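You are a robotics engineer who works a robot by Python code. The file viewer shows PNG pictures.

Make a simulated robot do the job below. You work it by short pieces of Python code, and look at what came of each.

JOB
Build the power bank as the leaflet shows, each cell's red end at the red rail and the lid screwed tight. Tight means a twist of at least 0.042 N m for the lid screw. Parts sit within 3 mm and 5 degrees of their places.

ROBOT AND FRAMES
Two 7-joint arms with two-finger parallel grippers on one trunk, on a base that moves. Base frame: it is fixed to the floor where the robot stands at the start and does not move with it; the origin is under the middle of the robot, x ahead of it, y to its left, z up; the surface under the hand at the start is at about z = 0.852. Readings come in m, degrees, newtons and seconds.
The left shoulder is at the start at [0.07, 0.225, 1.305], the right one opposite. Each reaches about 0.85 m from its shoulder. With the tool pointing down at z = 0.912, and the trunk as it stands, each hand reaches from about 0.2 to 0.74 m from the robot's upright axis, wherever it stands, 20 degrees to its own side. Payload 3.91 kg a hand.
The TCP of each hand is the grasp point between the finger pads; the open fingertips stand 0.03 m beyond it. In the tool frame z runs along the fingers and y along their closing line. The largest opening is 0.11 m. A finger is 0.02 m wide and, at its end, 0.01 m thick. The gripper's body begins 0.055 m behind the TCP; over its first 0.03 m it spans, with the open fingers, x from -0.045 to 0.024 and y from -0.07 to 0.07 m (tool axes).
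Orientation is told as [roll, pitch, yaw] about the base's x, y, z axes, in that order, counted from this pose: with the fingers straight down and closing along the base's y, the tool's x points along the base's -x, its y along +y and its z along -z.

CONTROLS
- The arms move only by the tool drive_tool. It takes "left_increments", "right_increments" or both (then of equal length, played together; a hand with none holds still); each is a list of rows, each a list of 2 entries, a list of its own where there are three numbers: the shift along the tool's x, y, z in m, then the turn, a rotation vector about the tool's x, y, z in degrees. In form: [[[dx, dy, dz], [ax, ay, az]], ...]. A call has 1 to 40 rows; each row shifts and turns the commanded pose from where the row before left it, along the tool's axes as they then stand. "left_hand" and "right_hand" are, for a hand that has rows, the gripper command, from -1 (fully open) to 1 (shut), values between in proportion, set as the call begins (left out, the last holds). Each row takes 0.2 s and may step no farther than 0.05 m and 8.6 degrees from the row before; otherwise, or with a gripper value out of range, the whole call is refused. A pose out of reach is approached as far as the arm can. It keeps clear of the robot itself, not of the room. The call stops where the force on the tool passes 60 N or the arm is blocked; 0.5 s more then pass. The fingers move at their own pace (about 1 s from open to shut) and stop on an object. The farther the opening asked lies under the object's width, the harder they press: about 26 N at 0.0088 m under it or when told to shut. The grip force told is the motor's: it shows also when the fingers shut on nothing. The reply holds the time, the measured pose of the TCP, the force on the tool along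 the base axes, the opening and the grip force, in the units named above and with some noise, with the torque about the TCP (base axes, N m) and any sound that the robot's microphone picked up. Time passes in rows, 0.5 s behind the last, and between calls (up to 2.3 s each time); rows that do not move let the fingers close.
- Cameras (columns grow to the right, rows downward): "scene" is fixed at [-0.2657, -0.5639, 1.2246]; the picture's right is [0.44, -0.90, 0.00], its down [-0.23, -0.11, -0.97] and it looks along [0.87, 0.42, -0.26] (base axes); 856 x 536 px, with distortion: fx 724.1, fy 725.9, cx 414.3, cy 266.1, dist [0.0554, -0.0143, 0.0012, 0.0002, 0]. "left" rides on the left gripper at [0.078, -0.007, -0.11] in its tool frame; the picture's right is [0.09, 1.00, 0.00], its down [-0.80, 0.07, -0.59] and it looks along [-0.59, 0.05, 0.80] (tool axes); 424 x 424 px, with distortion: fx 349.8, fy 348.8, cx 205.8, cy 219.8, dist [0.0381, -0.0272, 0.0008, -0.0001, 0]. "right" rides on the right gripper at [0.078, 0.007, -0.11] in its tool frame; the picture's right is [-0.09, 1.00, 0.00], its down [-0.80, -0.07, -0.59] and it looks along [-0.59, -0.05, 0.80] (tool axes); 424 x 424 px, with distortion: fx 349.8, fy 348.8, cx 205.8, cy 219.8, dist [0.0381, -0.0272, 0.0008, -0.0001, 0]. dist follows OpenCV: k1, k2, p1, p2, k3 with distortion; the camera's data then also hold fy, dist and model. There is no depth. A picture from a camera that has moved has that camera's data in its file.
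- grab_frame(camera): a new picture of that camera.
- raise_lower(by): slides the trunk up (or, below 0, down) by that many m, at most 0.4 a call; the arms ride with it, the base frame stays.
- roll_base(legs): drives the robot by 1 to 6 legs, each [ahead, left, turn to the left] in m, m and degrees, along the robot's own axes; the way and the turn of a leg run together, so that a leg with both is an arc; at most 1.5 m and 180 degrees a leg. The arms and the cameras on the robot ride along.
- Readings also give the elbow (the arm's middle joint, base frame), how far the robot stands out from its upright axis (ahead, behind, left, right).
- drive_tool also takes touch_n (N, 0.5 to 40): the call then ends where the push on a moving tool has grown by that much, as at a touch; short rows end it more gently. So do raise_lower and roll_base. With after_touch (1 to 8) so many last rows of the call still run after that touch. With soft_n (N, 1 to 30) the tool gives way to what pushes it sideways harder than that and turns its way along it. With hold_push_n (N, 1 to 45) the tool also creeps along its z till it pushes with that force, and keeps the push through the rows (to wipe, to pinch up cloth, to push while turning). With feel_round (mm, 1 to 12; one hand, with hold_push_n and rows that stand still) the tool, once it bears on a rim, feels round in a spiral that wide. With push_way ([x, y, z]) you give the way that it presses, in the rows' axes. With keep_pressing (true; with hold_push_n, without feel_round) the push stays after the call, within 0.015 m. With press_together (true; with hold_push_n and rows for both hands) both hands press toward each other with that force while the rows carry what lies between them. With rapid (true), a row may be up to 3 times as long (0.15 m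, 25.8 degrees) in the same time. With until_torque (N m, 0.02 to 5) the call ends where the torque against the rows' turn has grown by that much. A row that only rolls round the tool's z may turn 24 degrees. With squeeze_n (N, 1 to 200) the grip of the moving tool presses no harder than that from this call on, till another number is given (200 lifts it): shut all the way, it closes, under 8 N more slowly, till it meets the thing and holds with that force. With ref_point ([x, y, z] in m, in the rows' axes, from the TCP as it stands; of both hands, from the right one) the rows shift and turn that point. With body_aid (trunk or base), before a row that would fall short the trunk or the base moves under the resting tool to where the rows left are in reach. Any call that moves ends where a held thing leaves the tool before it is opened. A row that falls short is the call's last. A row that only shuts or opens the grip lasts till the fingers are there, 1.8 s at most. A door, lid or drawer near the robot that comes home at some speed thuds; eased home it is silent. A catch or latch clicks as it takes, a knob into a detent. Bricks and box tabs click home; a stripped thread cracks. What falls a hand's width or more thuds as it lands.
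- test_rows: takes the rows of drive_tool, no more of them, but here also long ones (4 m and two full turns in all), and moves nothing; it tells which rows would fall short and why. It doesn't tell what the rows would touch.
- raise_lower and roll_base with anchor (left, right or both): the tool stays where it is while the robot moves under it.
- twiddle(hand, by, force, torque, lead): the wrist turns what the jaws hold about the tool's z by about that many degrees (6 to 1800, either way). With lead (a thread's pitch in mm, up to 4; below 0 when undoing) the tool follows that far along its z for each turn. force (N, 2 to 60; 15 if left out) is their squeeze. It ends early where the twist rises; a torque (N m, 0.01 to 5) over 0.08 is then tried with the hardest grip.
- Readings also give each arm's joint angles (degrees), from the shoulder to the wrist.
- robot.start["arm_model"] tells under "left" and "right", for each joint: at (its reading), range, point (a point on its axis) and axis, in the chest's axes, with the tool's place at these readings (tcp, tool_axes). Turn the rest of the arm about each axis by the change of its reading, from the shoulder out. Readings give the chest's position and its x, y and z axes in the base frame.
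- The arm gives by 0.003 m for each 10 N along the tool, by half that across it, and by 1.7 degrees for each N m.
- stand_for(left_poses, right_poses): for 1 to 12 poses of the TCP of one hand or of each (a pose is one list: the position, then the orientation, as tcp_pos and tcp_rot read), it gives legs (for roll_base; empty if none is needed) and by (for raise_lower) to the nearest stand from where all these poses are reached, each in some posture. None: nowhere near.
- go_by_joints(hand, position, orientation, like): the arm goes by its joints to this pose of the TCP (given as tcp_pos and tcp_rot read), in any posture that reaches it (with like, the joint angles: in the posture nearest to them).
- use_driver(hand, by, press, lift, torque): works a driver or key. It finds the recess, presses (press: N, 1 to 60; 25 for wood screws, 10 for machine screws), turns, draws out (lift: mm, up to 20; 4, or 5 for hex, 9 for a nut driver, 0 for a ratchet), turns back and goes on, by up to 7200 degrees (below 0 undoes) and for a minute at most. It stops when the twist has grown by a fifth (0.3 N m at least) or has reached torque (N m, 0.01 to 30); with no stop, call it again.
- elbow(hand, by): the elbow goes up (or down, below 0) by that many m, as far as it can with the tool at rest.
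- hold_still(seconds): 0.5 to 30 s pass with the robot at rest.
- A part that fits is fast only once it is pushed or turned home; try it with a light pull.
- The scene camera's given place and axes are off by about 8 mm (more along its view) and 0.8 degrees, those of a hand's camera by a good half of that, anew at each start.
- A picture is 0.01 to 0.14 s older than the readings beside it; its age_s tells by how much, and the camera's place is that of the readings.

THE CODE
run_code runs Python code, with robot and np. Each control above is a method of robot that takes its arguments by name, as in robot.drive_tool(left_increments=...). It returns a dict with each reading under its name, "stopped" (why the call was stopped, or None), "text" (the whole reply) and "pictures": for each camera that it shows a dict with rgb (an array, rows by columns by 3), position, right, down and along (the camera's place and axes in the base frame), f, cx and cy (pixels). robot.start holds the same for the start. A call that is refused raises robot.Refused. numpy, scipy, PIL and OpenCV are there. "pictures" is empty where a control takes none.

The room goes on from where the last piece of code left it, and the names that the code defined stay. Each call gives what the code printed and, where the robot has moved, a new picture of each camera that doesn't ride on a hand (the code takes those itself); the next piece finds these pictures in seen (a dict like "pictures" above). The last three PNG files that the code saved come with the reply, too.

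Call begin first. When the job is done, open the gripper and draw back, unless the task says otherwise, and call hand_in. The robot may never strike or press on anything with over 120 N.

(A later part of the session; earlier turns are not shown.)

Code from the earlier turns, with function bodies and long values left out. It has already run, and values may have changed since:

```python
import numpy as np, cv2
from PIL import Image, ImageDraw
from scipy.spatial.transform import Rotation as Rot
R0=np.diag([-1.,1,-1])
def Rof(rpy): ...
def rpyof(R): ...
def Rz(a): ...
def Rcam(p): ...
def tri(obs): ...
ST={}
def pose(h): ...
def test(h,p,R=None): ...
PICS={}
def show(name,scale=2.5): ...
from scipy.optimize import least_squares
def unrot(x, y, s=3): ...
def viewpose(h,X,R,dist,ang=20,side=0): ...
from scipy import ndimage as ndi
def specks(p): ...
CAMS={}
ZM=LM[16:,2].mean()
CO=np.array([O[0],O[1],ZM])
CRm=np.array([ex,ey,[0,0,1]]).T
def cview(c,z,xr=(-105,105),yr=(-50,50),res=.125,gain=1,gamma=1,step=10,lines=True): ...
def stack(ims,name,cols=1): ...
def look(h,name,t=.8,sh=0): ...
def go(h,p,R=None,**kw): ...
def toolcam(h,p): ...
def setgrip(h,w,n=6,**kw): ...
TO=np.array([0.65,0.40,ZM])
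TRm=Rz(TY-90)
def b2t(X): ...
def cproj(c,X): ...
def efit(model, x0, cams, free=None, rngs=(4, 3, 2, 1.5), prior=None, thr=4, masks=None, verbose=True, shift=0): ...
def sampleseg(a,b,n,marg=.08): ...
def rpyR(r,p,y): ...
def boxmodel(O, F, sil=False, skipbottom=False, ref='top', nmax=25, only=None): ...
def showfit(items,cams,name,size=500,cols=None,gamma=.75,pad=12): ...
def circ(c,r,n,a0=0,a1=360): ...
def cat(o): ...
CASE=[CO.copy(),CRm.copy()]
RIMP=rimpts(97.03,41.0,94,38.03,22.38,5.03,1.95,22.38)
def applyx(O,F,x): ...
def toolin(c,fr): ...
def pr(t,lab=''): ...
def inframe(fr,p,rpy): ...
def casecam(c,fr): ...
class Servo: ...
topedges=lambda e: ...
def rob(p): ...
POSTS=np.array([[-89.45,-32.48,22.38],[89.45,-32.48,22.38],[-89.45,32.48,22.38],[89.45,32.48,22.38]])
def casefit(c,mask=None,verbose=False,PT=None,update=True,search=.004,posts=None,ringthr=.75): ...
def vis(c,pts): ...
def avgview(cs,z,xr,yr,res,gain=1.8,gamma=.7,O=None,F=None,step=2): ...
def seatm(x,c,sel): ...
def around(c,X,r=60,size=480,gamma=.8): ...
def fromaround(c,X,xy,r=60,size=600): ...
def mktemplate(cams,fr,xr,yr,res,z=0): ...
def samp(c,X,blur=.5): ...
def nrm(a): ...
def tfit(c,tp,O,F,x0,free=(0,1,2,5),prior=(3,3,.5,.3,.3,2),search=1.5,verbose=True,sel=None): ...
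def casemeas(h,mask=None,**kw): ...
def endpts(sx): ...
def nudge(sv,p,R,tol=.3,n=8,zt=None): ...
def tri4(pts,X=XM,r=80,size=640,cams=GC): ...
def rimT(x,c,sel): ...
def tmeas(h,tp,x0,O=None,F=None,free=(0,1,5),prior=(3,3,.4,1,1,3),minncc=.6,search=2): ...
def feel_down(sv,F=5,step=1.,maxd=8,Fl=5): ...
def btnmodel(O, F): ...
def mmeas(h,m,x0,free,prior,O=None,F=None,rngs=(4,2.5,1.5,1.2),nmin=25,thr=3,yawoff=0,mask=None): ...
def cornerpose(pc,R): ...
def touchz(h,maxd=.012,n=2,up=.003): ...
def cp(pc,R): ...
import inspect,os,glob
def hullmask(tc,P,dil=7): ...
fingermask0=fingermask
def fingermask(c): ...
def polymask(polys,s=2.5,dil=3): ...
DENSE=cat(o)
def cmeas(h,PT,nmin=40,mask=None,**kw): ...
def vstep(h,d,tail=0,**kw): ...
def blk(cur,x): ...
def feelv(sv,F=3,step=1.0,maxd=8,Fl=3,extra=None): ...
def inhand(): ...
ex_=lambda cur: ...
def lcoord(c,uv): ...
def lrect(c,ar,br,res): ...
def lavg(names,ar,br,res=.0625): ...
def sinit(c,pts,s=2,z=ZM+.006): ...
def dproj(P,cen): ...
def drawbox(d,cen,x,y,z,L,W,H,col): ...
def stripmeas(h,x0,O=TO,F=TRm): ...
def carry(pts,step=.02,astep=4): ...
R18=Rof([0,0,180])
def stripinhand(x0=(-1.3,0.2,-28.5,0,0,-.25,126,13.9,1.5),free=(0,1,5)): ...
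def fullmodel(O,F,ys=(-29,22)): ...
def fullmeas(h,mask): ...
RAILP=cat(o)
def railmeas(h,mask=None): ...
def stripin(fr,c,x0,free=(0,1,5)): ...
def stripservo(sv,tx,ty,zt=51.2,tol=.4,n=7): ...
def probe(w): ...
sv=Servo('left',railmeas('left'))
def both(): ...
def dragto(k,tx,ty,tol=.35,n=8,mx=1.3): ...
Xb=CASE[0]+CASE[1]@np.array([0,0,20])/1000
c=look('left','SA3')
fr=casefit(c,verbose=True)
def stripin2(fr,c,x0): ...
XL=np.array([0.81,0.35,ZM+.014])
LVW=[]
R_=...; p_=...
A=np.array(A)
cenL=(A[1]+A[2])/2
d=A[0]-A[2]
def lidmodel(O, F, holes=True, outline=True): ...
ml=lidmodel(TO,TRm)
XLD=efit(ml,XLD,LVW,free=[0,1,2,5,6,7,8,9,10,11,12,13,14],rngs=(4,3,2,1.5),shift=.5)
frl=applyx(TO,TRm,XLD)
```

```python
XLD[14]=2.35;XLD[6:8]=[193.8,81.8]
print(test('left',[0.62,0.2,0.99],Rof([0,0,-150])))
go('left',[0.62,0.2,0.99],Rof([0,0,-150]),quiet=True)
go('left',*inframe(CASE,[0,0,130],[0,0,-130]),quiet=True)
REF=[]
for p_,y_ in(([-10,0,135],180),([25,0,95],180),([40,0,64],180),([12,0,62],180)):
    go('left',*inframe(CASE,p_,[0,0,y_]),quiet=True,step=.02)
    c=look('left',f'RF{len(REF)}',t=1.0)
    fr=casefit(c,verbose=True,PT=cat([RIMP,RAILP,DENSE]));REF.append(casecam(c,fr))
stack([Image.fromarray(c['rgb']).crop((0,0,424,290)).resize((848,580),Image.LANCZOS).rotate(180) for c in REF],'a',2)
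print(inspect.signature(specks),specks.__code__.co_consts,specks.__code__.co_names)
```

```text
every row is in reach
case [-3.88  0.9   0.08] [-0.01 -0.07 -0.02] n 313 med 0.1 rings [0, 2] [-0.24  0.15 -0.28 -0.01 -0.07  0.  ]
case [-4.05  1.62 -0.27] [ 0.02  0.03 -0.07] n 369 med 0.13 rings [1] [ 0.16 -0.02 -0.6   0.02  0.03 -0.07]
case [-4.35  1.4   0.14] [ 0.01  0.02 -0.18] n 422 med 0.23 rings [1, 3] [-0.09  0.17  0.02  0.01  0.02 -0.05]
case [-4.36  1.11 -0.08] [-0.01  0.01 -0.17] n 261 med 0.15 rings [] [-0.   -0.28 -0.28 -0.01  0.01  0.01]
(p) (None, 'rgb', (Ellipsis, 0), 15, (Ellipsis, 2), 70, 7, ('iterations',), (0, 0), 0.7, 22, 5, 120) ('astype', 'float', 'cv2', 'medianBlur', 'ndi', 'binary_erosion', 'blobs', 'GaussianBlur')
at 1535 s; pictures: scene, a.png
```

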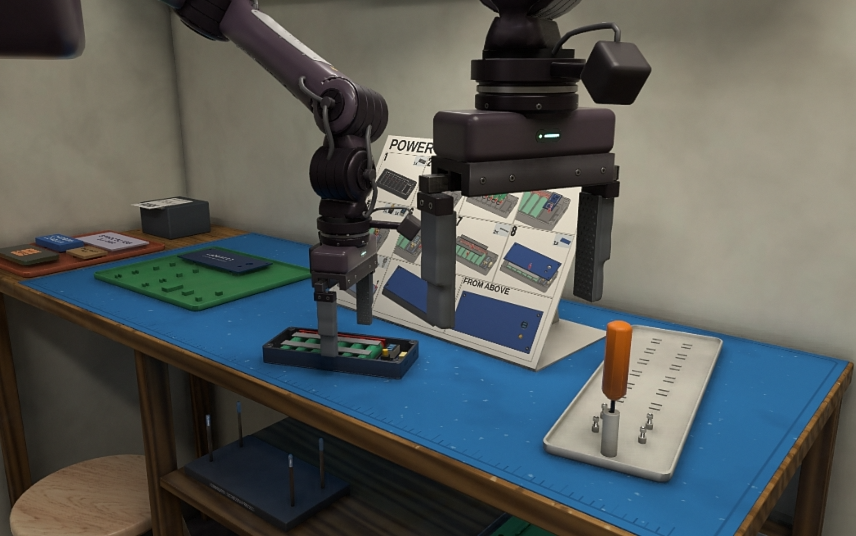

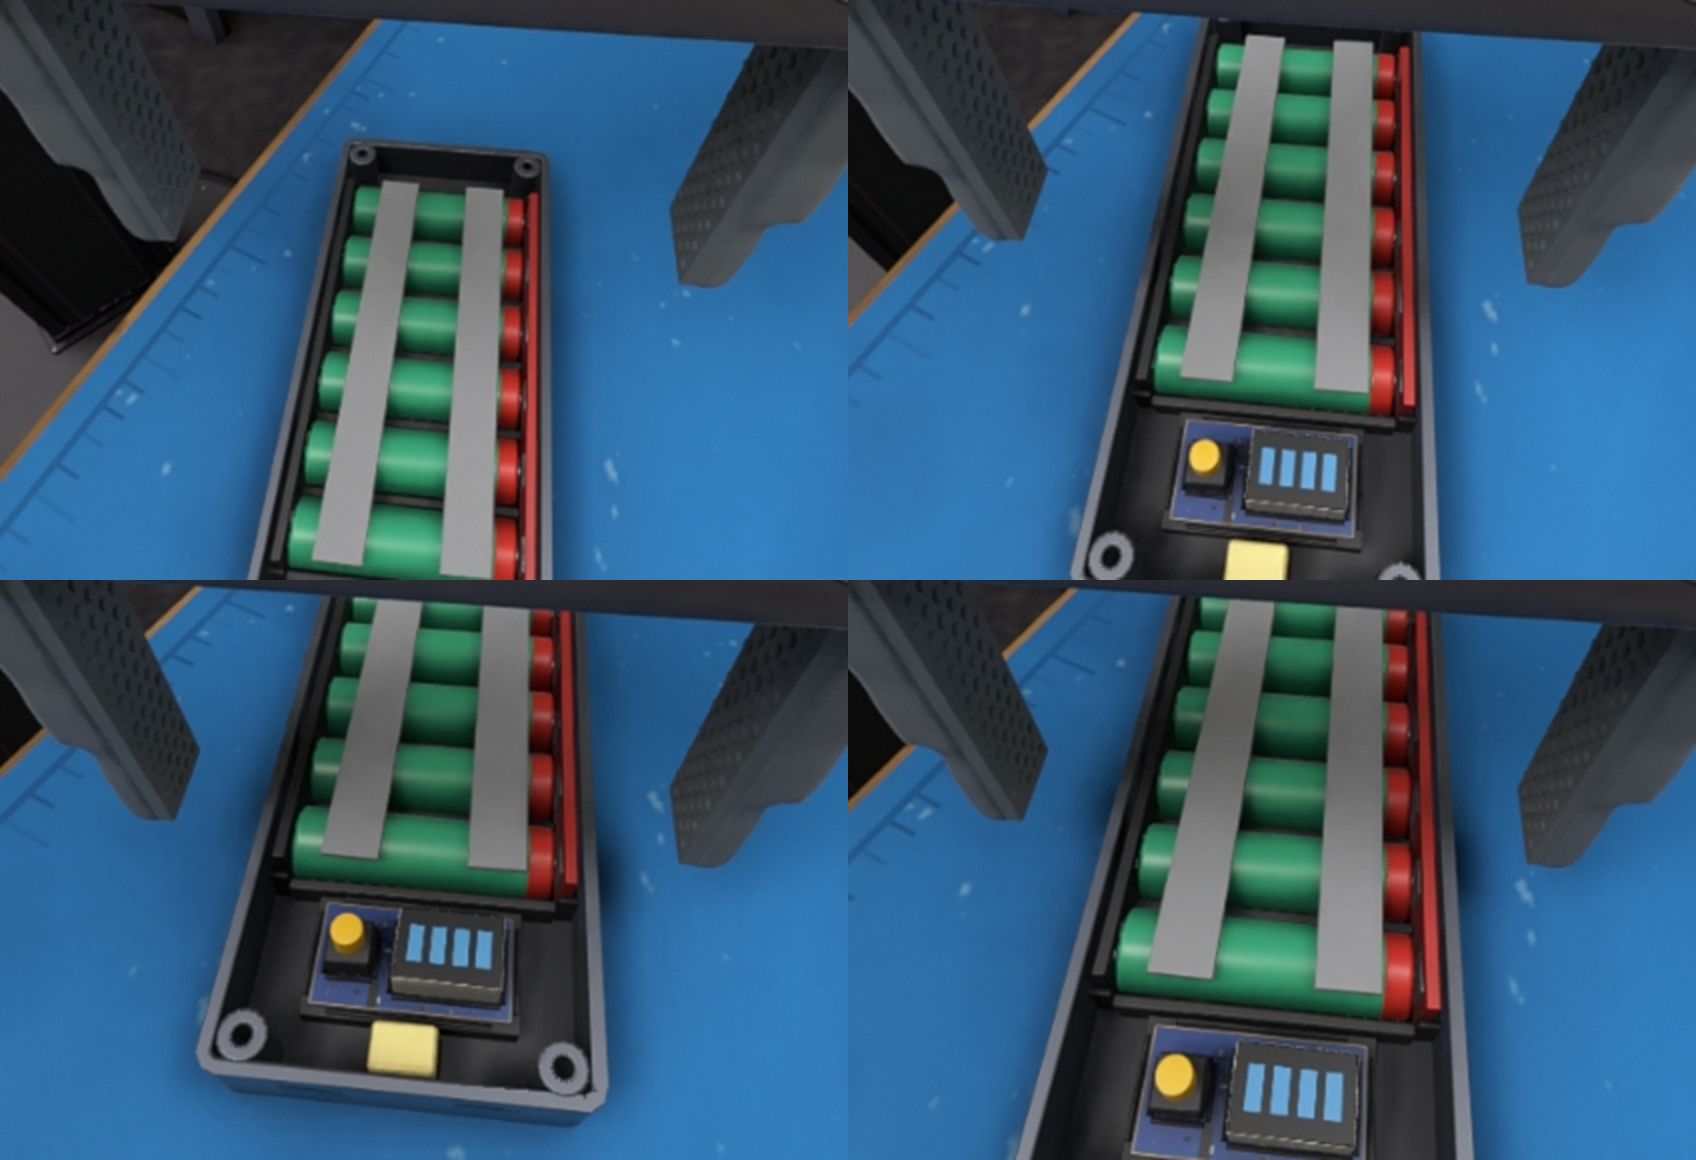

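```python
def mathp(c):
    if '_hp' not in c:
        im=c['rgb'];R_=im[...,0];bg=np.stack([cv2.medianBlur(np.ascontiguousarray(im[...,i]),13) for i in range(3)],-1).astype(np.float32)
        f=im.astype(np.float32);hp=cv2.GaussianBlur(((f-bg)[...,:2].sum(2)/(bg[...,1]+5))*100,(0,0),.8)
        ok=(bg[...,2]-bg[...,0]>60)&(bg[...,1]>.56*bg[...,2])&(bg[...,1]<.78*bg[...,2])&(bg[...,1]>60)
        ok=ndi.binary_erosion(ok,iterations=4);c['_hp']=hp;c['_ok']=ok&~fingermask0(c)
    return c['_hp'],c['_ok']
def mkmat(refs,res=.3):
    gx=np.arange(-170,170,res);gy=np.arange(130,-130,-res);G=np.stack(np.meshgrid(gx,gy),-1);P=np.c_[G.reshape(-1,2),np.zeros(G.size//2)]
    X=CO+P@CRm.T/1000;acc=0;W=0
    for c in refs:
        hp,ok=mathp(c);uv=cproj(c,X).reshape(*G.shape).astype(np.float32);cc=(X-c['position'])@Rcam(c)
        good=((np.abs(cc[:,:2]/cc[:,2:]).max(1)<.7)&(cc[:,2]>0)).reshape(G.shape[:2])
        w=cv2.remap(ok.astype(np.float32),uv[...,0],uv[...,1],cv2.INTER_LINEAR)*good/np.linalg.norm(cc,axis=1).reshape(G.shape[:2])**2
        acc=acc+w*cv2.remap(hp,uv[...,0],uv[...,1],cv2.INTER_LINEAR);W=W+w
    M=acc/np.maximum(W,1e-6);feat=ndi.binary_dilation(np.abs(M)>9,iterations=4)&(W>0);feat[1::2]=0;feat[:,1::2]=0
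    return M,P[feat.ravel()],M[feat]
def matfit(c,fr=None,mask=None,search=2.5,verbose=False):
    O,F=fr or CASE;hp,ok=mathp(c);ok=ok if mask is None else ok&~mask
    X=O+MP@F.T/1000;cc=(X-c['position'])@Rcam(c);uv=np.round(cproj(c,X)).astype(int)
    s=(cc[:,2]>0)&(np.abs(cc[:,:2]/cc[:,2:]).max(1)<.62)&(uv.min(1)>5)&(uv.max(1)<418);s[s]=ok[uv[s,1],uv[s,0]];P=MP[s];T=MT[s]
    def im(x):
        O2,F2=applyx(O,F,x);u=cproj(c,O2+P@F2.T/1000);return ndi.map_coordinates(hp,[u[:,1],u[:,0]],order=1,mode='nearest')
    g=np.arange(-search,search+.01,.5);b=max((np.dot(im(np.array([a,b_,0,0,0,0.])),T),a,b_) for a in g for b_ in g)
    pri=np.array([3,3,.6,.06,.06,.5]);w=1/8/np.sqrt(6)
    f=lambda x:np.r_[(im(x)-T)*w,x/pri]
    def jac(x): return np.array([(f(x+d)-f(x-d))/(2*d.sum()) for d in np.diag([.08,.08,.15,.04,.04,.05])]).T
    x=least_squares(f,[b[1],b[2],0,0,0,0],jac=jac,max_nfev=25).x;matfit.ncc=np.corrcoef(im(x),T)[0,1];matfit.n=len(P)
    if verbose: print('mat',x.round(2),'n',len(P),'ncc',round(matfit.ncc,2))
    return applyx(O,F,x)
c=CAMS['SA3'];sa3=casecam(c,casefit(c,update=False,PT=cat([RIMP,RAILP,DENSE])))
for c in REF+[sa3]:
    for k in('_hp','_ok'): c.pop(k,None)
MM,MP,MT=mkmat(REF+[sa3]);print(len(MP))
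Image.fromarray(np.clip(128+MM*2.5,0,255).astype(np.uint8)).save('a.png')
for c in REF+[sa3]: matfit(c,(CO,CRm),verbose=True)
```

```text
8033
mat [-0.    0.03  0.01 -0.02  0.02  0.01] n 5131 ncc 1.0
mat [-0.1  -0.02  0.07  0.06 -0.02 -0.  ] n 3007 ncc 0.99
mat [ 0.04 -0.01 -0.05 -0.01 -0.    0.01] n 1349 ncc 0.99
mat [ 0.05 -0.03 -0.04 -0.   -0.01  0.02] n 1868 ncc 1.0
mat [-0.03  0.03  0.15 -0.01 -0.1   0.  ] n 5166 ncc 0.97
at 1535 s; pictures: a.png
```

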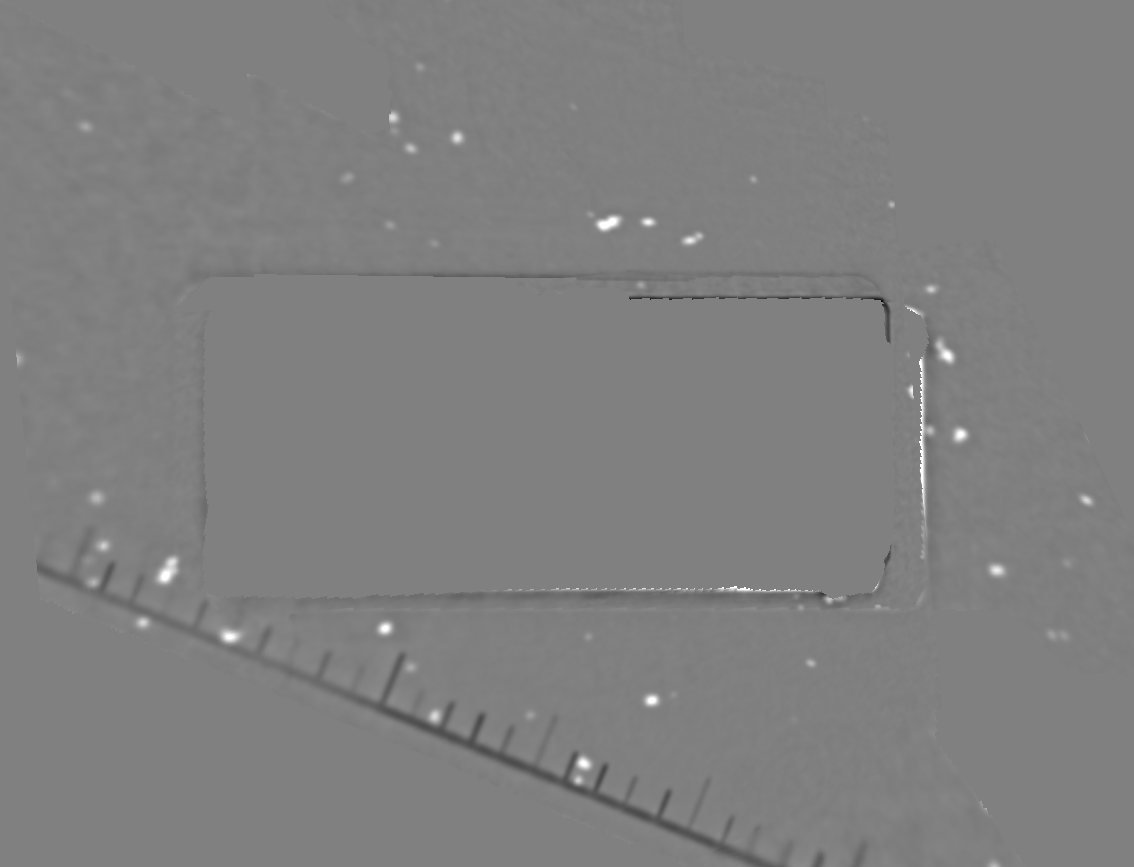

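```python
k_=~((np.abs(MP[:,0])<112)&(np.abs(MP[:,1])<55));MP,MT=MP[k_],MT[k_]
go('left',*inframe(CASE,[0,0,125],[0,0,180]),quiet=True)
print(test('left',[0.66,0.22,0.98],Rof([0,0,-270])))
go('left',[0.66,0.22,0.98],Rof([0,0,-270]),quiet=True)
print(test('left',*inframe(frl,[15,0,70],[0,0,180])))
go('left',*inframe(frl,[0,0,70],[0,0,180]),grip=1.0)
def lidmeas(h,x0,free=(0,1,2,5)):
    st={'x':np.array(x0,float)}
    def meas():
        c=look(h,'K1');x=efit(ml,st['x'],[c],free=free,rngs=(4,2.5,1.5,1.2),prior=[3,3,1.5,.3,.3,2]+[1]*9,verbose=False)
        meas.x=x;meas.c=c;print('  lid',x[:6].round(2),'n',efit.n,'med',round(efit.med,2),'F',ST[h+'_mean force'],end=' ')
        assert efit.n>30 and efit.med<.4
        st['x'][[0,1,5]]=x[[0,1,5]]
        return toolin(c,applyx(TO,TRm,x))
    return meas
sv=Servo('left',lidmeas('left',XLD));sv.see()
sv.to([10,0,42],R18,step=8);sv.see()
sv.to([10,0,34],R18,step=3);sv.see()
feelv(sv,F=.7,step=.7,maxd=7)
show('K1',2.5)
```

```text
every row is in reach
every row is in reach
left p=[0.7998 0.3697 0.9336] rot=[-0.1, -0.4, 76.5] F=[-0.3, 0.4, 0.3] T=[-0.01, 0.0, 0.03] open=0.0698 gf=0.2 j=[70.3, 61.9, -123.2, 39.7, -45.6, 28.7, -164.5]
  lid [-10.11 149.98  13.71   0.     0.     0.57] n 72 med 0.11 F [0.13, -0.04, -0.05] seen [ 3.05  2.1  68.5 ] [  0.08  -0.43 179.8 ] est [ 3.05  2.1  68.5 ] [  0.08  -0.43 179.8 ]
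  lid [ -9.91 150.14  13.53   0.     0.     0.57] n 103 med 0.13 F [0.16, -0.2, -0.26] seen [10.66 -0.75 40.21] [  -0.1    -0.01 -179.76] est [10.33 -0.38 41.11] [  -0.05   -0.   -179.88]
  lid [ -9.78 150.63  14.18   0.     0.     0.61] n 100 med 0.16 F [0.46, -0.19, -0.18] JUMP
seen [11.85 -2.29 34.98] [  -0.09   -0.03 -179.74] est [11.85 -2.29 34.98] [  -0.09   -0.03 -179.74]
  lid [ -9.71 150.61  14.2    0.     0.     0.6 ] n 100 med 0.17 F [0.04, -0.29, 0.19] d 0.7 [11.88 -2.29 34.96] [  -0.1   -0.  -179.7] 
  lid [-10.08 149.34  13.47   0.     0.     0.55] n 100 med 0.18 F [-0.11, 0.26, 0.11] d 1.4 [12.13 -1.99 33.55] [  -0.    -0.  -179.7] 
  lid [-10.11 149.34  13.52   0.     0.     0.56] n 100 med 0.16 F [0.17, 0.16, -0.04] d 2.0999999999999996 [12.16 -2.   33.5 ] [  -0.    -0.  -179.7] 
  lid [ -9.67 150.31  14.01   0.     0.     0.49] n 100 med 0.16 F [-0.11, 0.07, 0.09] d 2.8 [12.33 -2.65 32.22] [  -0.     0.  -179.7] 
  lid [ -9.82 149.18  13.23   0.     0.     0.61] n 100 med 0.14 F [0.0, 0.12, -0.14] d 3.5 [12.55 -1.89 31.94] [  -0.     0.  -179.8] 
  lid [ -9.79 149.21  13.23   0.     0.     0.6 ] n 100 med 0.14 F [0.33, 0.04, -0.27] d 4.2 [12.03 -1.78 31.65] [  -0.     0.  -179.7] 
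  lid [ -9.39 150.16  13.31   0.     0.     0.59] n 99 med 0.13 F [0.26, 0.27, 0.24] d 4.9 [12.16 -2.47 30.42] [  -0.1    0.  -179.7] 
  lid [ -9.35 150.2   13.31   0.     0.     0.57] n 99 med 0.14 F [-1.08, 0.92, 3.19] d 5.6000000000000005 [12.18 -2.41 30.41] [  -0.    -0.  -179.7]
at 1556 s; pictures: scene, K1.png
```

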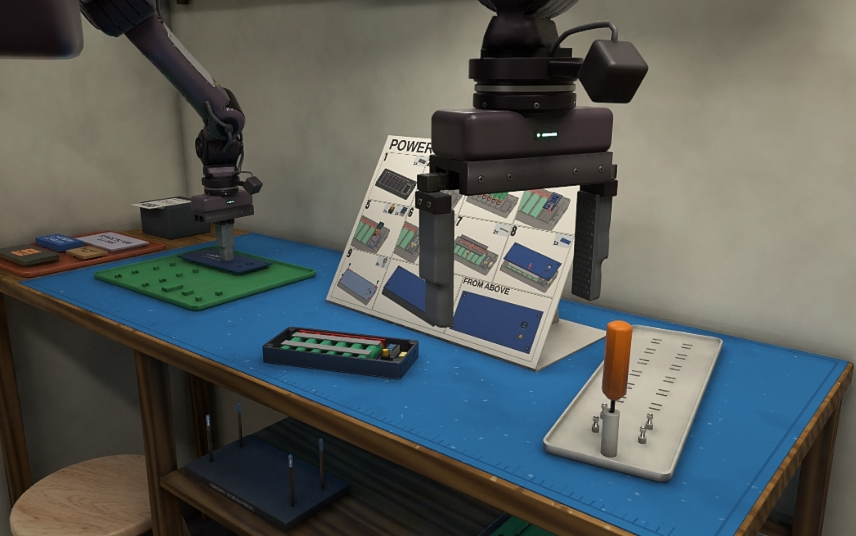

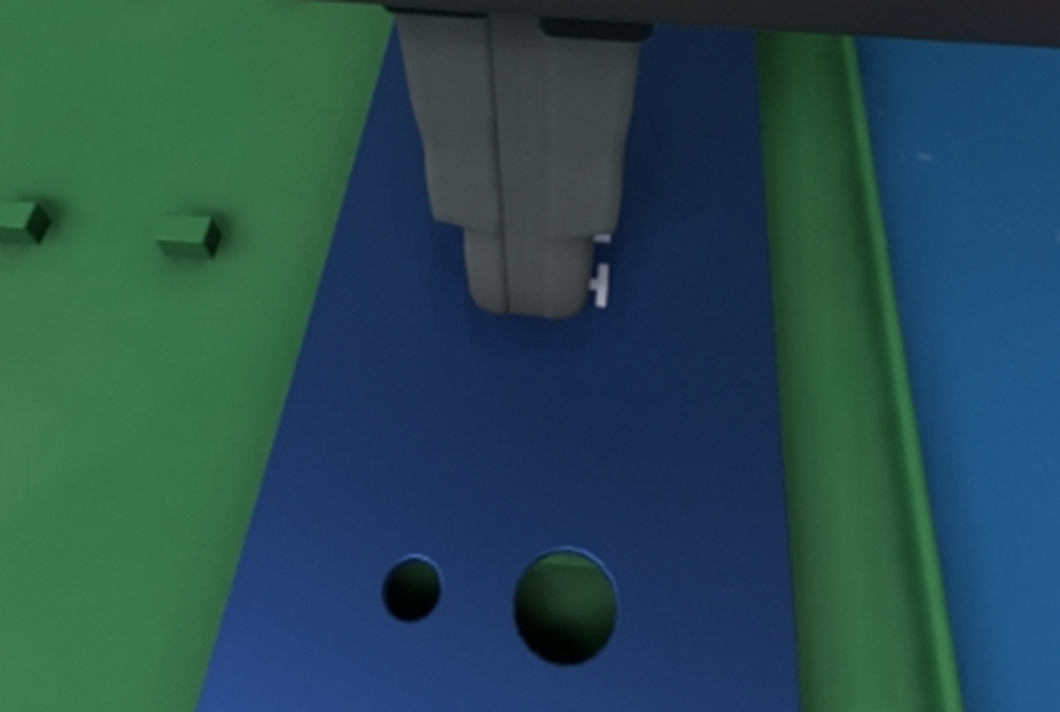

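```python
vstep('left',[0,0,3]);vstep('left',[0,0,8]);setgrip('left',0.091,n=6,quiet=True)
sv.est=None;sv.see()
sv.to([8,0,33],R18,step=4);sv.see()
nudge(sv,[8,0,32],R18,tol=.6)
sv.to([8,0,28.3],R18,step=2);sv.see()
nudge(sv,[8,0,28.3],R18,tol=.5,zt=.3)
print(sv.cur[0].round(2),rpyof(sv.cur[1]).round(2),ST['left_joint angles'])
show('K1',2.5)
```

```text
lid [ -8.8  149.61  13.77   0.     0.     0.47] n 106 med 0.14 F [-0.12, -0.12, 0.19] seen [12.71 -2.31 39.97] [   0.13    0.01 -179.93] est [12.71 -2.31 39.97] [   0.13    0.01 -179.93]
  lid [ -9.31 150.18  14.     0.     0.     0.55] n 102 med 0.15 F [0.01, -0.05, 0.08] seen [ 7.04 -0.06 33.52] [  -0.42    0.08 -179.91] est [ 7.52 -0.03 33.26] [  -0.21    0.04 -179.95]
  lid [ -9.58 148.81  14.1    0.     0.     0.54] n 103 med 0.19 F [0.12, 0.11, -0.17] seen [ 7.24 -0.38 32.29] [  -0.04   -0.25 -179.89] est [ 7.75 -0.13 32.1 ] [  -0.01   -0.08 -179.96]
  lid [ -9.1  150.05  14.11   0.     0.     0.53] n 104 med 0.14 F [0.33, 0.04, -0.05] seen [ 7.46  0.41 32.92] [  -0.03   -0.25 -179.91] est [ 7.87  0.1  32.23] [  -0.01   -0.06 -179.98]
  lid [ -9.76 149.18  14.05   0.     0.     0.56] n 100 med 0.2 F [-0.02, 0.01, -0.06] seen [ 8.18  0.28 27.06] [ -0.18   0.05 179.61] est [ 8.04  0.06 28.05] [ -0.04   0.01 179.92]
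  lid [ -9.21 149.14  14.09   0.     0.     0.57] n 102 med 0.19 F [0.16, 0.17, -0.02] seen [ 7.79 -0.   27.55] [ -0.11   0.08 179.97] est [ 7.96 -0.   28.15] [ -0.02   0.02 179.99]
  lid [ -9.62 149.56  13.51   0.     0.     0.6 ] n 102 med 0.19 F [0.21, 0.09, 0.03] seen [ 7.94  0.23 27.83] [ -0.11   0.08 179.94] est [ 7.99  0.05 28.21] [ -0.02   0.02 179.99]
  lid [ -9.71 149.52  13.87   0.     0.     0.52] n 102 med 0.24 F [-0.15, 0.03, -0.09] seen [ 7.37  0.42 28.6 ] [ -0.11   0.1  179.98] est [ 7.87  0.08 28.36] [ -0.02   0.02 180.  ]
  lid [ -9.27 150.39  13.57   0.     0.     0.59] n 102 med 0.19 F [0.13, 0.15, 0.02] seen [ 7.44 -0.23 29.17] [ -0.1    0.08 179.99] est [ 7.89 -0.05 28.47] [ -0.02   0.02 180.  ]
  lid [ -9.44 149.24  13.53   0.     0.     0.62] n 101 med 0.2 F [-0.23, -0.11, 0.14] seen [ 7.78 -0.06 27.49] [ -0.15   0.1  179.97] est [ 7.96 -0.01 28.14] [ -0.03   0.02 179.99]
  lid [ -9.32 150.49  13.56   0.     0.     0.58] n 100 med 0.2 F [0.05, -0.01, -0.3] seen [ 8.54  0.24 27.35] [ -0.13   0.11 179.97] est [ 8.11  0.05 28.11] [ -0.03   0.02 179.99]
  lid [ -9.72 150.07  13.97   0.     0.     0.55] n 100 med 0.15 F [0.21, 0.05, 0.02] seen [ 8.84 -0.88 27.8 ] [ -0.1    0.1  179.95] est [ 8.17 -0.18 28.2 ] [ -0.02   0.02 179.99]
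  lid [ -9.67 149.64  14.12   0.     0.     0.55] n 102 med 0.14 F [0.08, 0.39, -0.15] seen [ 8.08 -0.62 28.87] [ -0.14   0.08 179.96] est [ 8.02 -0.12 28.41] [ -0.03   0.02 179.99]
[ 8.08 -0.62 28.87] [ -0.14   0.08 179.96] [63.4, 56.6, -125.3, 33.4, -37.7, 33.4, -158.5]
at 1580 s; pictures: scene, K1.png
```

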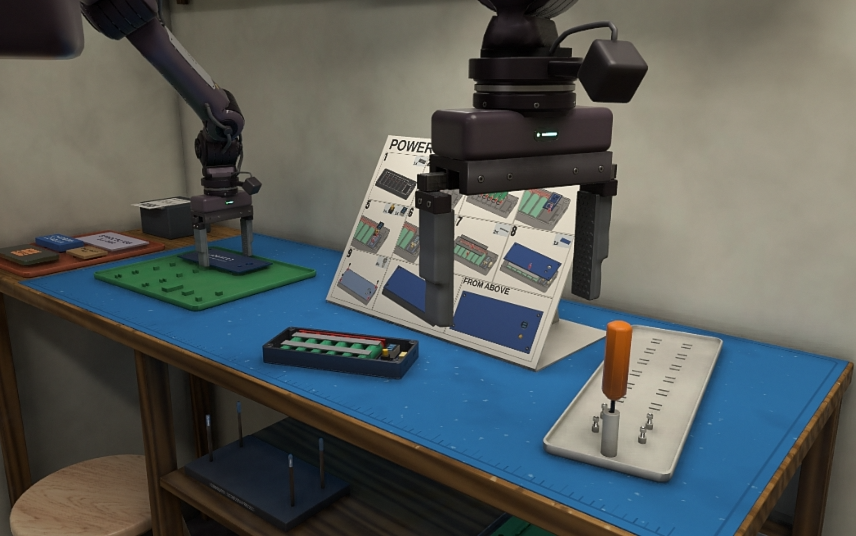

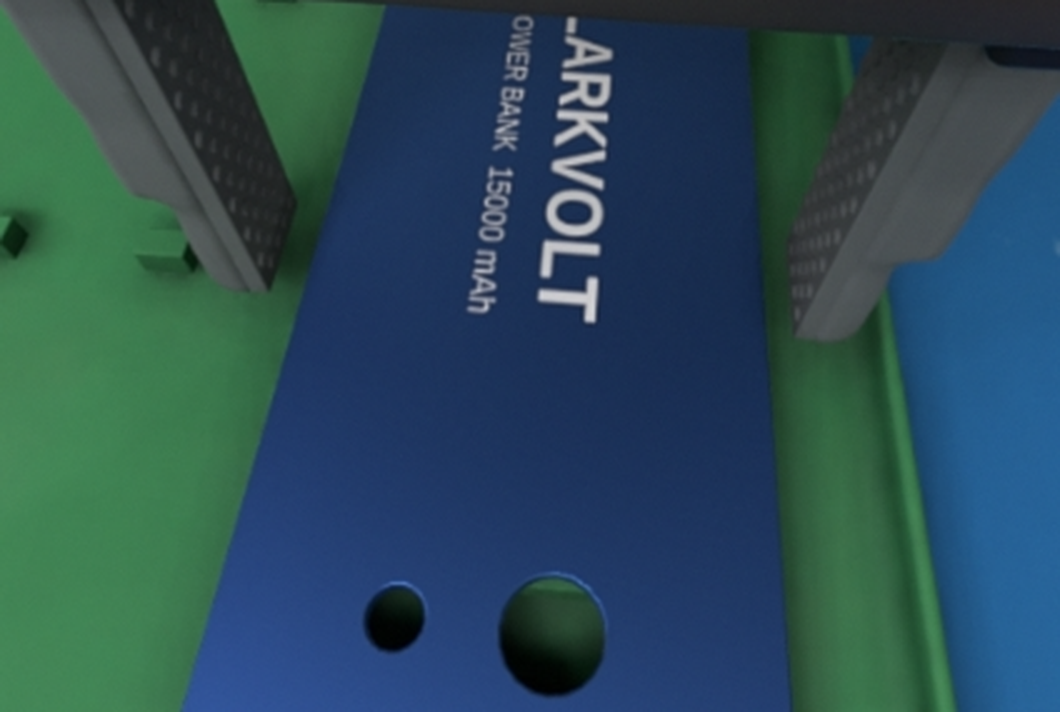

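```python
for i in range(6):
    z=sv.cur[0][2]
    if 27.55<z<28.35: break
    vstep('left',frl[1]@np.array([0,-.5*sv.cur[0][1],np.clip(28.0-z,-.6,.6)]));sv.est=None;sv.see()
setgrip('left',None,n=9,squeeze_n=22)
sv.meas=lidmeas('left',sv.meas.x);sv.est=None;sv.see()
vstep('left',[0,0,1.5]);vstep('left',[0,0,3.5],tail=1)
c=look('left','K1',t=1.5,sh=2.5);print(ST['left_mean force'],ST['left_opening'])
hl=lidmodel(np.zeros(3),R0)
def lidinhand(x0,free=(0,1,2,3,4,5)):
    tc=toolcam('left',PICS['K1']);m=fingermask(CAMS['K1'])
    x=efit(hl,x0,[tc],free=free,rngs=(3,2,1.5,1.2),prior=[2,1,.5,.5,.5,1]+[1]*9,masks=[m],verbose=False);print('lid in hand',x[:6].round(2),efit.n,round(efit.med,2));return x,tc
xlh=XLD.copy();xlh[:6]=[sv.cur[0][0],0,-sv.cur[0][2],0,0,180]
xlh,tc=lidinhand(xlh)
```

```text
lid [ -9.21 150.52  13.8    0.     0.     0.59] n 102 med 0.17 F [-0.16, -0.24, 0.15] seen [ 7.57 -0.4  27.58] [ -0.14   0.09 179.98] est [ 7.57 -0.4  27.58] [ -0.14   0.09 179.98]
left p=[0.7974 0.3647 0.894 ] rot=[0.4, -0.1, 76.7] F=[0.0, 0.6, 0.5] T=[-0.04, 0.0, 0.01] open=0.0815 gf=20.7 j=[63.0, 55.4, -125.9, 31.7, -37.9, 34.6, -158.3]
  lid [-10.41 149.84  14.34   0.     0.     0.5 ] n 86 med 0.3 F [0.08, -0.21, 0.13] seen [ 8.56  0.32 27.52] [  0.39  -0.12 180.  ] est [ 8.56  0.32 27.52] [  0.39  -0.12 180.  ]
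[0.02, 0.16, -0.85] 0.0815
lid in hand [  8.59   0.08 -27.57   0.06   0.07 179.95] 85 0.21
at 1587 s; pictures: scene, K1.png
```

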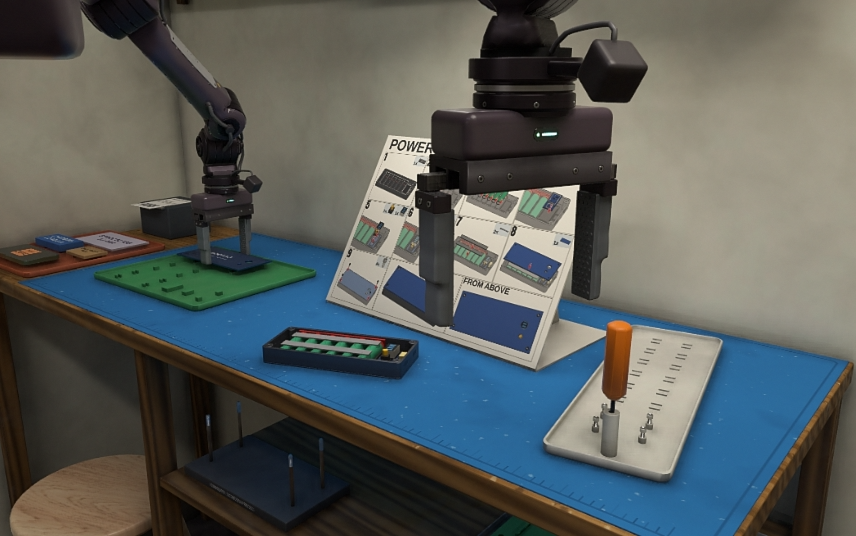

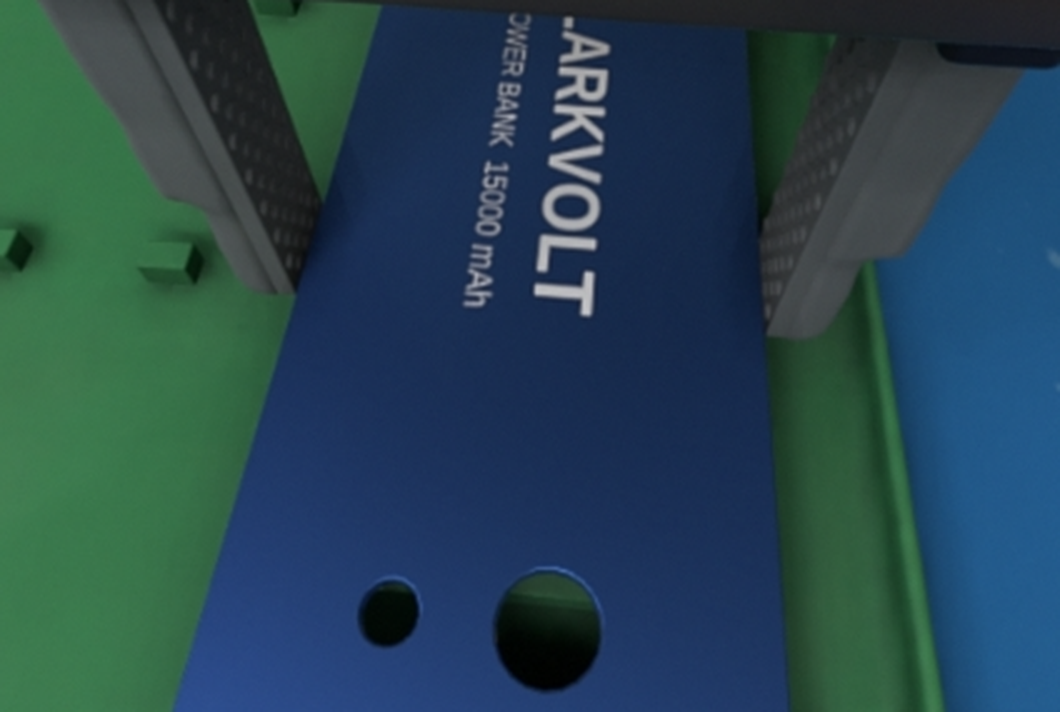

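```python
p,R=pose('left')
carry([([p[0],p[1],0.945],R),([0.58,0.24,0.95],Rof([0,0,-272])),inframe(CASE,[8.6,0,100],[0,0,180]),inframe(CASE,[8.6,0,78],[0,0,180])],step=.018)
c=look('left','K1',t=1.0,sh=2.5)
xlh,tc=lidinhand(xlh)
def lidmask(x,tc):
    R=R0@rpyR(*x[3:6]);cen=R0@x[:3]/1000;P=[]
    for X in np.linspace(-70,86,30):
        for Y in(-44,44): P.append(cen+R@np.array([X,Y,0])/1000)
    return hullmask(tc,np.array(P),5)
mkl=lidmask(xlh,tc)
fr=matfit(c,mask=mkl,verbose=True);cur=toolin(c,fr);pr(cur)
def lidpose(cur,x=None):
    x=xlh if x is None else x;Rh=cur[1]@R0;R=Rh@rpyR(*x[3:6]);return cur[0]+Rh@x[:3],Rot.from_matrix(R).as_euler('xyz',degrees=True)
print(lidpose(cur))
```

```text
[0.7979, 0.3647, 0.9457] 0.0815 None
[0.5794, 0.2392, 0.9487] 0.0815 None
[0.4917, -0.0929, 0.9532] 0.0815 None
[0.4894, -0.095, 0.9311] 0.0815 None
lid in hand [  8.77   0.11 -27.68   0.2    0.28 179.99] 86 0.19
mat [-0.47  0.87  0.56 -0.   -0.    0.07] n 1614 ncc 1.0
 [ 9.65 -1.56 79.17] [  -0.2     0.04 -179.93]
(array([ 0.9063, -1.5816, 51.4905]), array([0.4062, 0.2433, 0.0589]))
at 1599 s; pictures: scene, K1.png
```

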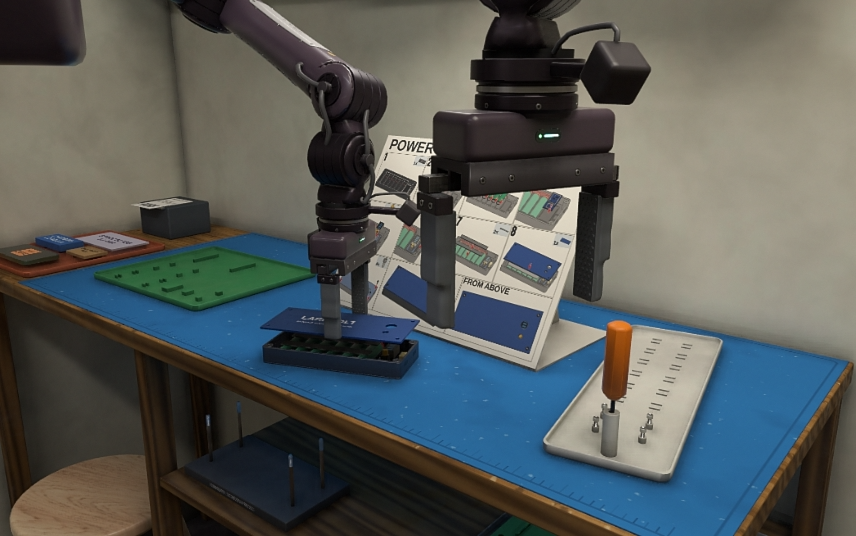

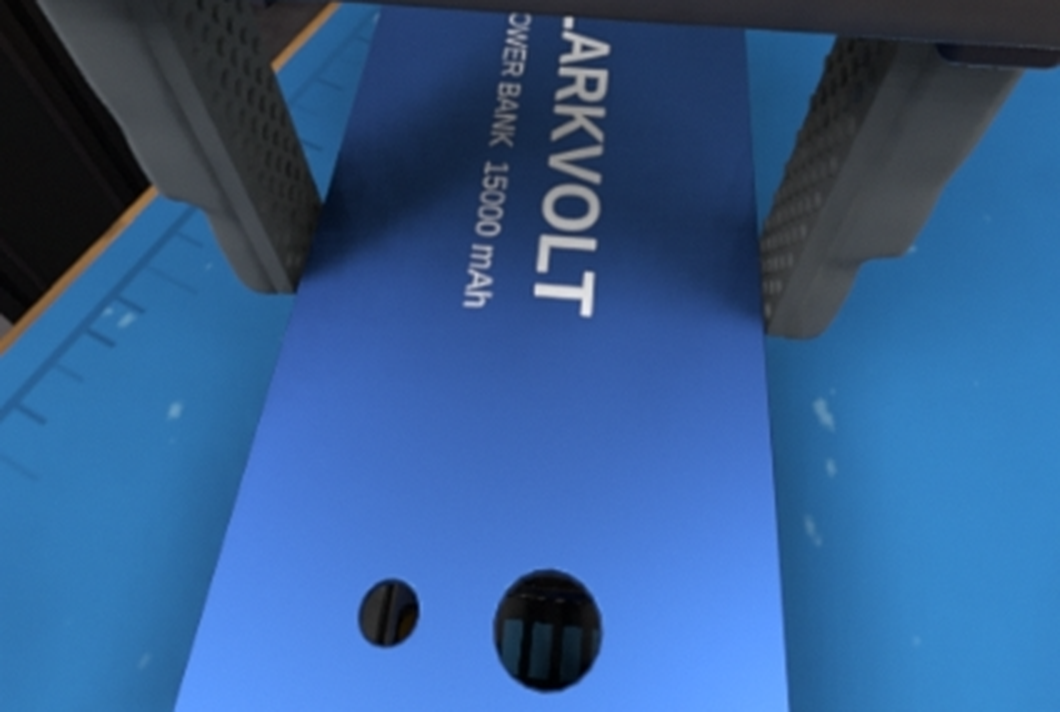

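```python
xlh[:6]=[8.7,.1,-27.6,.1,.15,179.97]
def matmeas(h,mask):
    def meas():
        c=look(h,'K1');fr=matfit(c,mask=mask);meas.fr=fr;meas.c=c
        assert matfit.ncc>.85 and matfit.n>300,(matfit.ncc,matfit.n)
        CASE[:]=[np.array([fr[0][0],fr[0][1],.8*CASE[0][2]+.2*fr[0][2]]),Rz(np.degrees(np.arctan2(fr[1][1,0],fr[1][0,0])))]
        cur=toolin(c,fr);lp=lidpose(cur)
        print('  lid',lp[0].round(2),lp[1].round(2),'ncc',round(matfit.ncc,2),'F',ST[h+'_mean force'],end=' ')
        return cur
    return meas
RL=(rpyR(*xlh[3:6]).T)@R0;PL0=-(RL@R0)@xlh[:3];print(PL0,rpyof(RL))
sv=Servo('left',matmeas('left',mkl));sv.see()
sv.to(PL0+[0,0,38],RL,step=4);sv.see()
sv.to(PL0+[0,0,31.5],RL,step=3);sv.see()
nudge(sv,PL0+[0,0,31],RL,tol=.3)
show('K1',2.5)
```

```text
[ 8.6277  0.1528 27.6225] [   0.1001    0.1499 -179.9697]
  lid [ 0.97 -1.59 51.53] [0.3  0.11 0.04] ncc 1.0 F [-0.05, 0.15, -1.13] seen [ 9.65 -1.57 79.14] [  -0.2     0.04 -179.93] est [ 9.65 -1.57 79.14] [  -0.2     0.04 -179.93]
  lid [-1.35 -0.04 38.15] [-0.2   0.08  0.02] ncc 0.99 F [-0.25, -0.04, -1.18] seen [ 7.32  0.21 65.76] [   0.3     0.07 -179.95] est [ 7.97  0.18 65.69] [   0.2     0.11 -179.96]
  lid [-0.73 -0.53 31.55] [-0.17  0.09  0.01] ncc 0.99 F [-0.03, -0.05, -1.29] seen [ 7.94 -0.3  59.16] [   0.27    0.06 -179.96] est [ 8.4   0.   59.13] [   0.16    0.12 -179.97]
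  lid [-0.73 -0.5  31.56] [-0.16  0.08  0.01] ncc 0.99 F [-0.17, -0.03, -1.41] seen [ 7.94 -0.26 59.17] [   0.26    0.07 -179.96] est [ 8.46  0.05 58.76] [   0.14    0.13 -179.97]
  lid [-0.11  0.12 30.56] [-0.22  0.03  0.03] ncc 0.99 F [-0.11, 0.09, -1.34] seen [ 8.53  0.38 58.17] [   0.32    0.12 -179.94] est [ 8.61  0.2  58.53] [   0.14    0.14 -179.96]
at 1606 s; pictures: scene, K1.png
```

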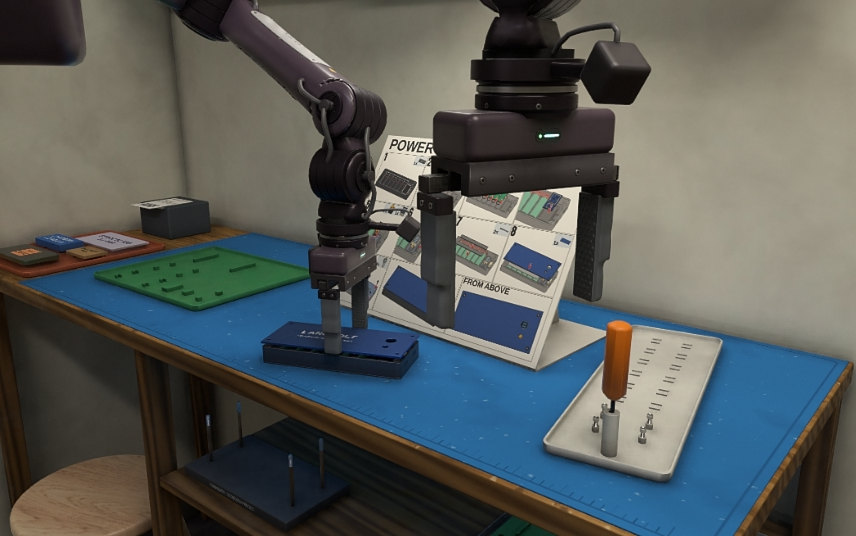

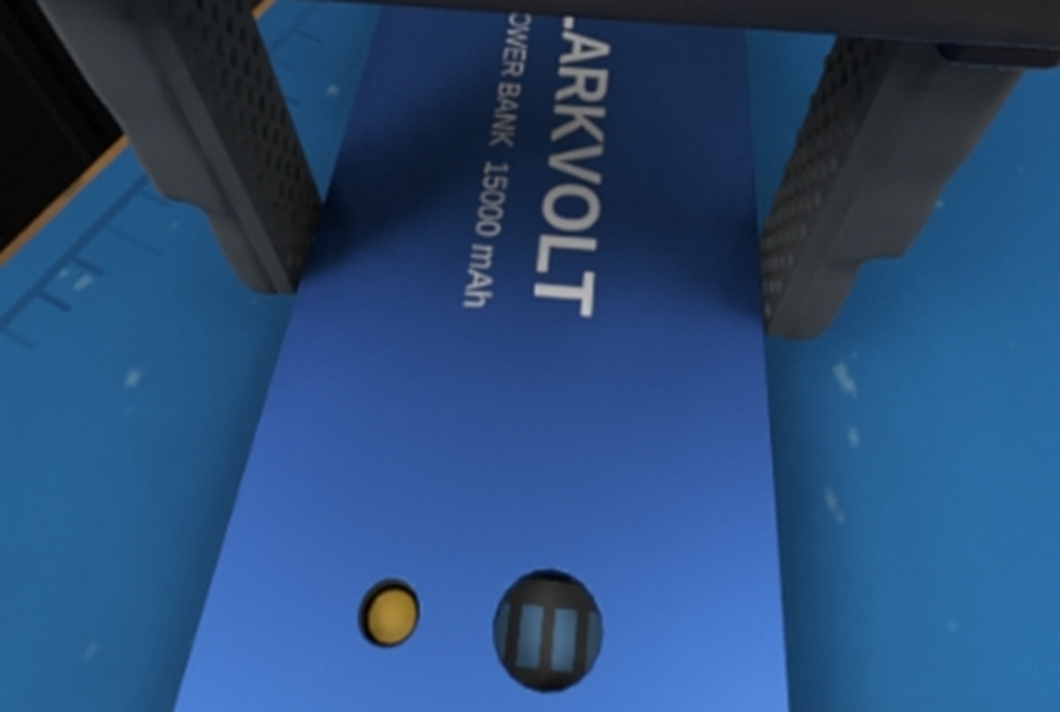

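```python
def lidstep(dz,g=.6):
    lp=lidpose(sv.cur)[0];e=-lp[:2]*g*(np.abs(lp[:2])>.2)
    vstep('left',CASE[1]@np.r_[e,dz]);sv.cur=sv.meas();print()
    return np.array(ST['left_mean force'])
for i in range(12):
    f=lidstep(-.9)
    if f[2]>-.2 or np.hypot(*f[:2])>1.5 or lidpose(sv.cur)[0][2]<25.9: break
show('K1',2.5)
```

```text
lid [ 0.04  0.86 29.55] [-0.23  0.04  0.02] ncc 0.99 F [-0.03, 0.11, -1.33] 
  lid [-0.07  0.19 28.6 ] [-0.17  0.06  0.01] ncc 0.99 F [0.12, 0.22, -1.12] 
  lid [-0.57 -0.33 27.63] [-0.15  0.02  0.01] ncc 0.99 F [0.0, -0.1, -0.79] 
  lid [ 0.11  0.29 26.57] [-0.19  0.05  0.02] ncc 0.99 F [-0.04, -0.17, -1.24] 
  lid [-0.33 -0.41 25.91] [-0.15 -0.07 -0.02] ncc 0.99 F [-0.07, 0.57, -0.2] 
  lid [-0.36  0.12 25.4 ] [-0.26  0.02  0.1 ] ncc 0.99 F [-0.42, -0.13, 0.44]
at 1614 s; pictures: scene, K1.png
```

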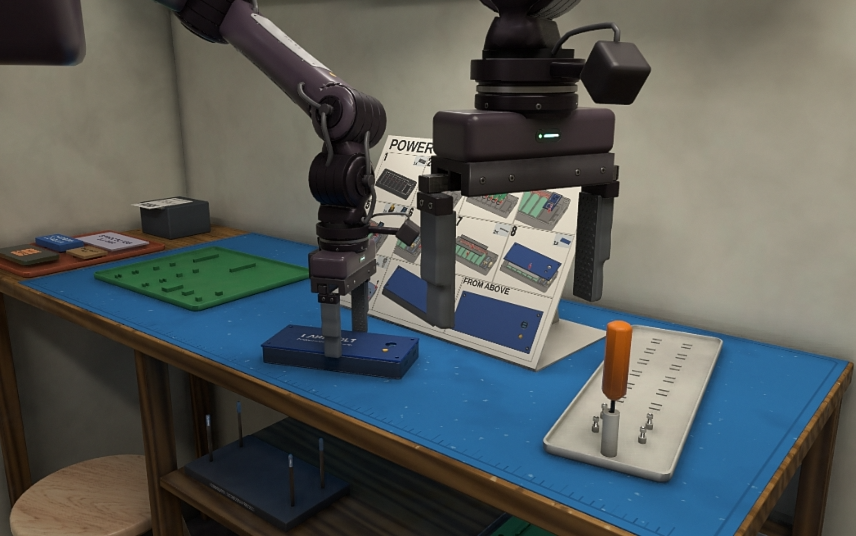

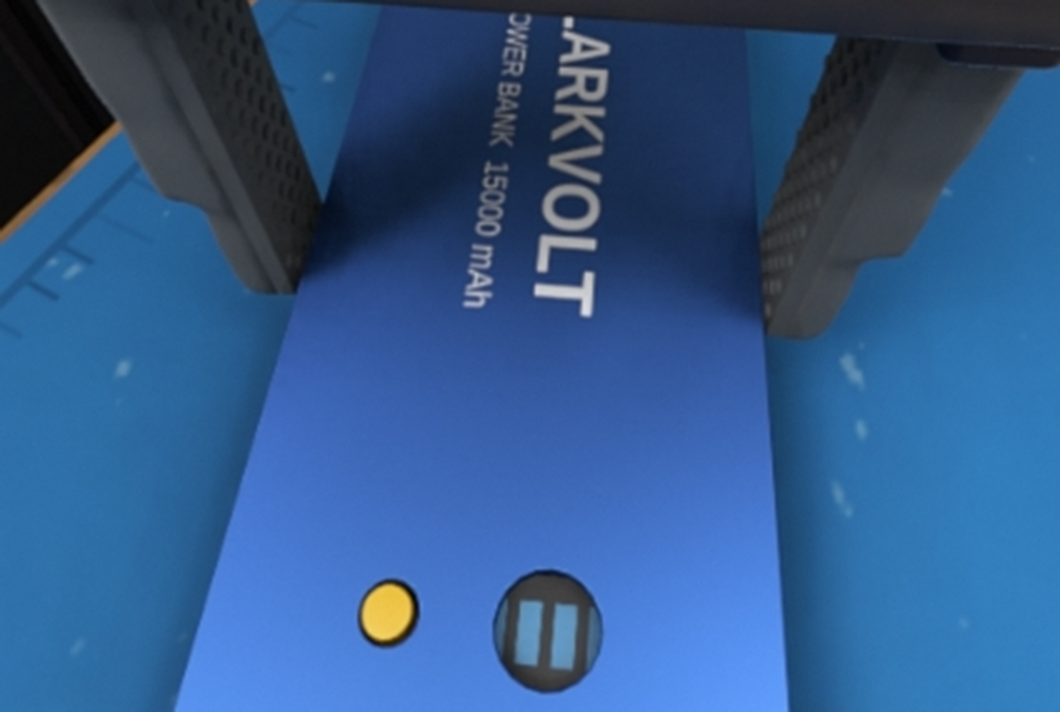

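```python
f=lidstep(-.3,g=1.0)
for i in range(3):
    if f[2]>2.5: break
    f=lidstep(-.5,g=.8)
x_,_=lidinhand(xlh)
show('K1',2.5)
```

```text
lid [ 0.49  0.37 25.19] [-0.24 -0.01  0.07] ncc 0.99 F [0.76, 1.05, 1.02] 
  lid [ 0.44  0.31 25.15] [-0.24 -0.15  0.07] ncc 0.99 F [1.95, -1.06, 1.9] 
  lid [ 0.46  0.21 25.22] [-0.17 -0.09  0.04] ncc 0.99 F [2.34, -1.3, 1.83] 
  lid [ 0.41  0.15 25.17] [-0.19 -0.12  0.03] ncc 0.99 F [2.71, -0.44, 4.4] 
lid in hand [  8.88  -0.02 -27.61  -0.32   0.74 179.94] 84 0.14
at 1619 s; pictures: scene, K1.png
```

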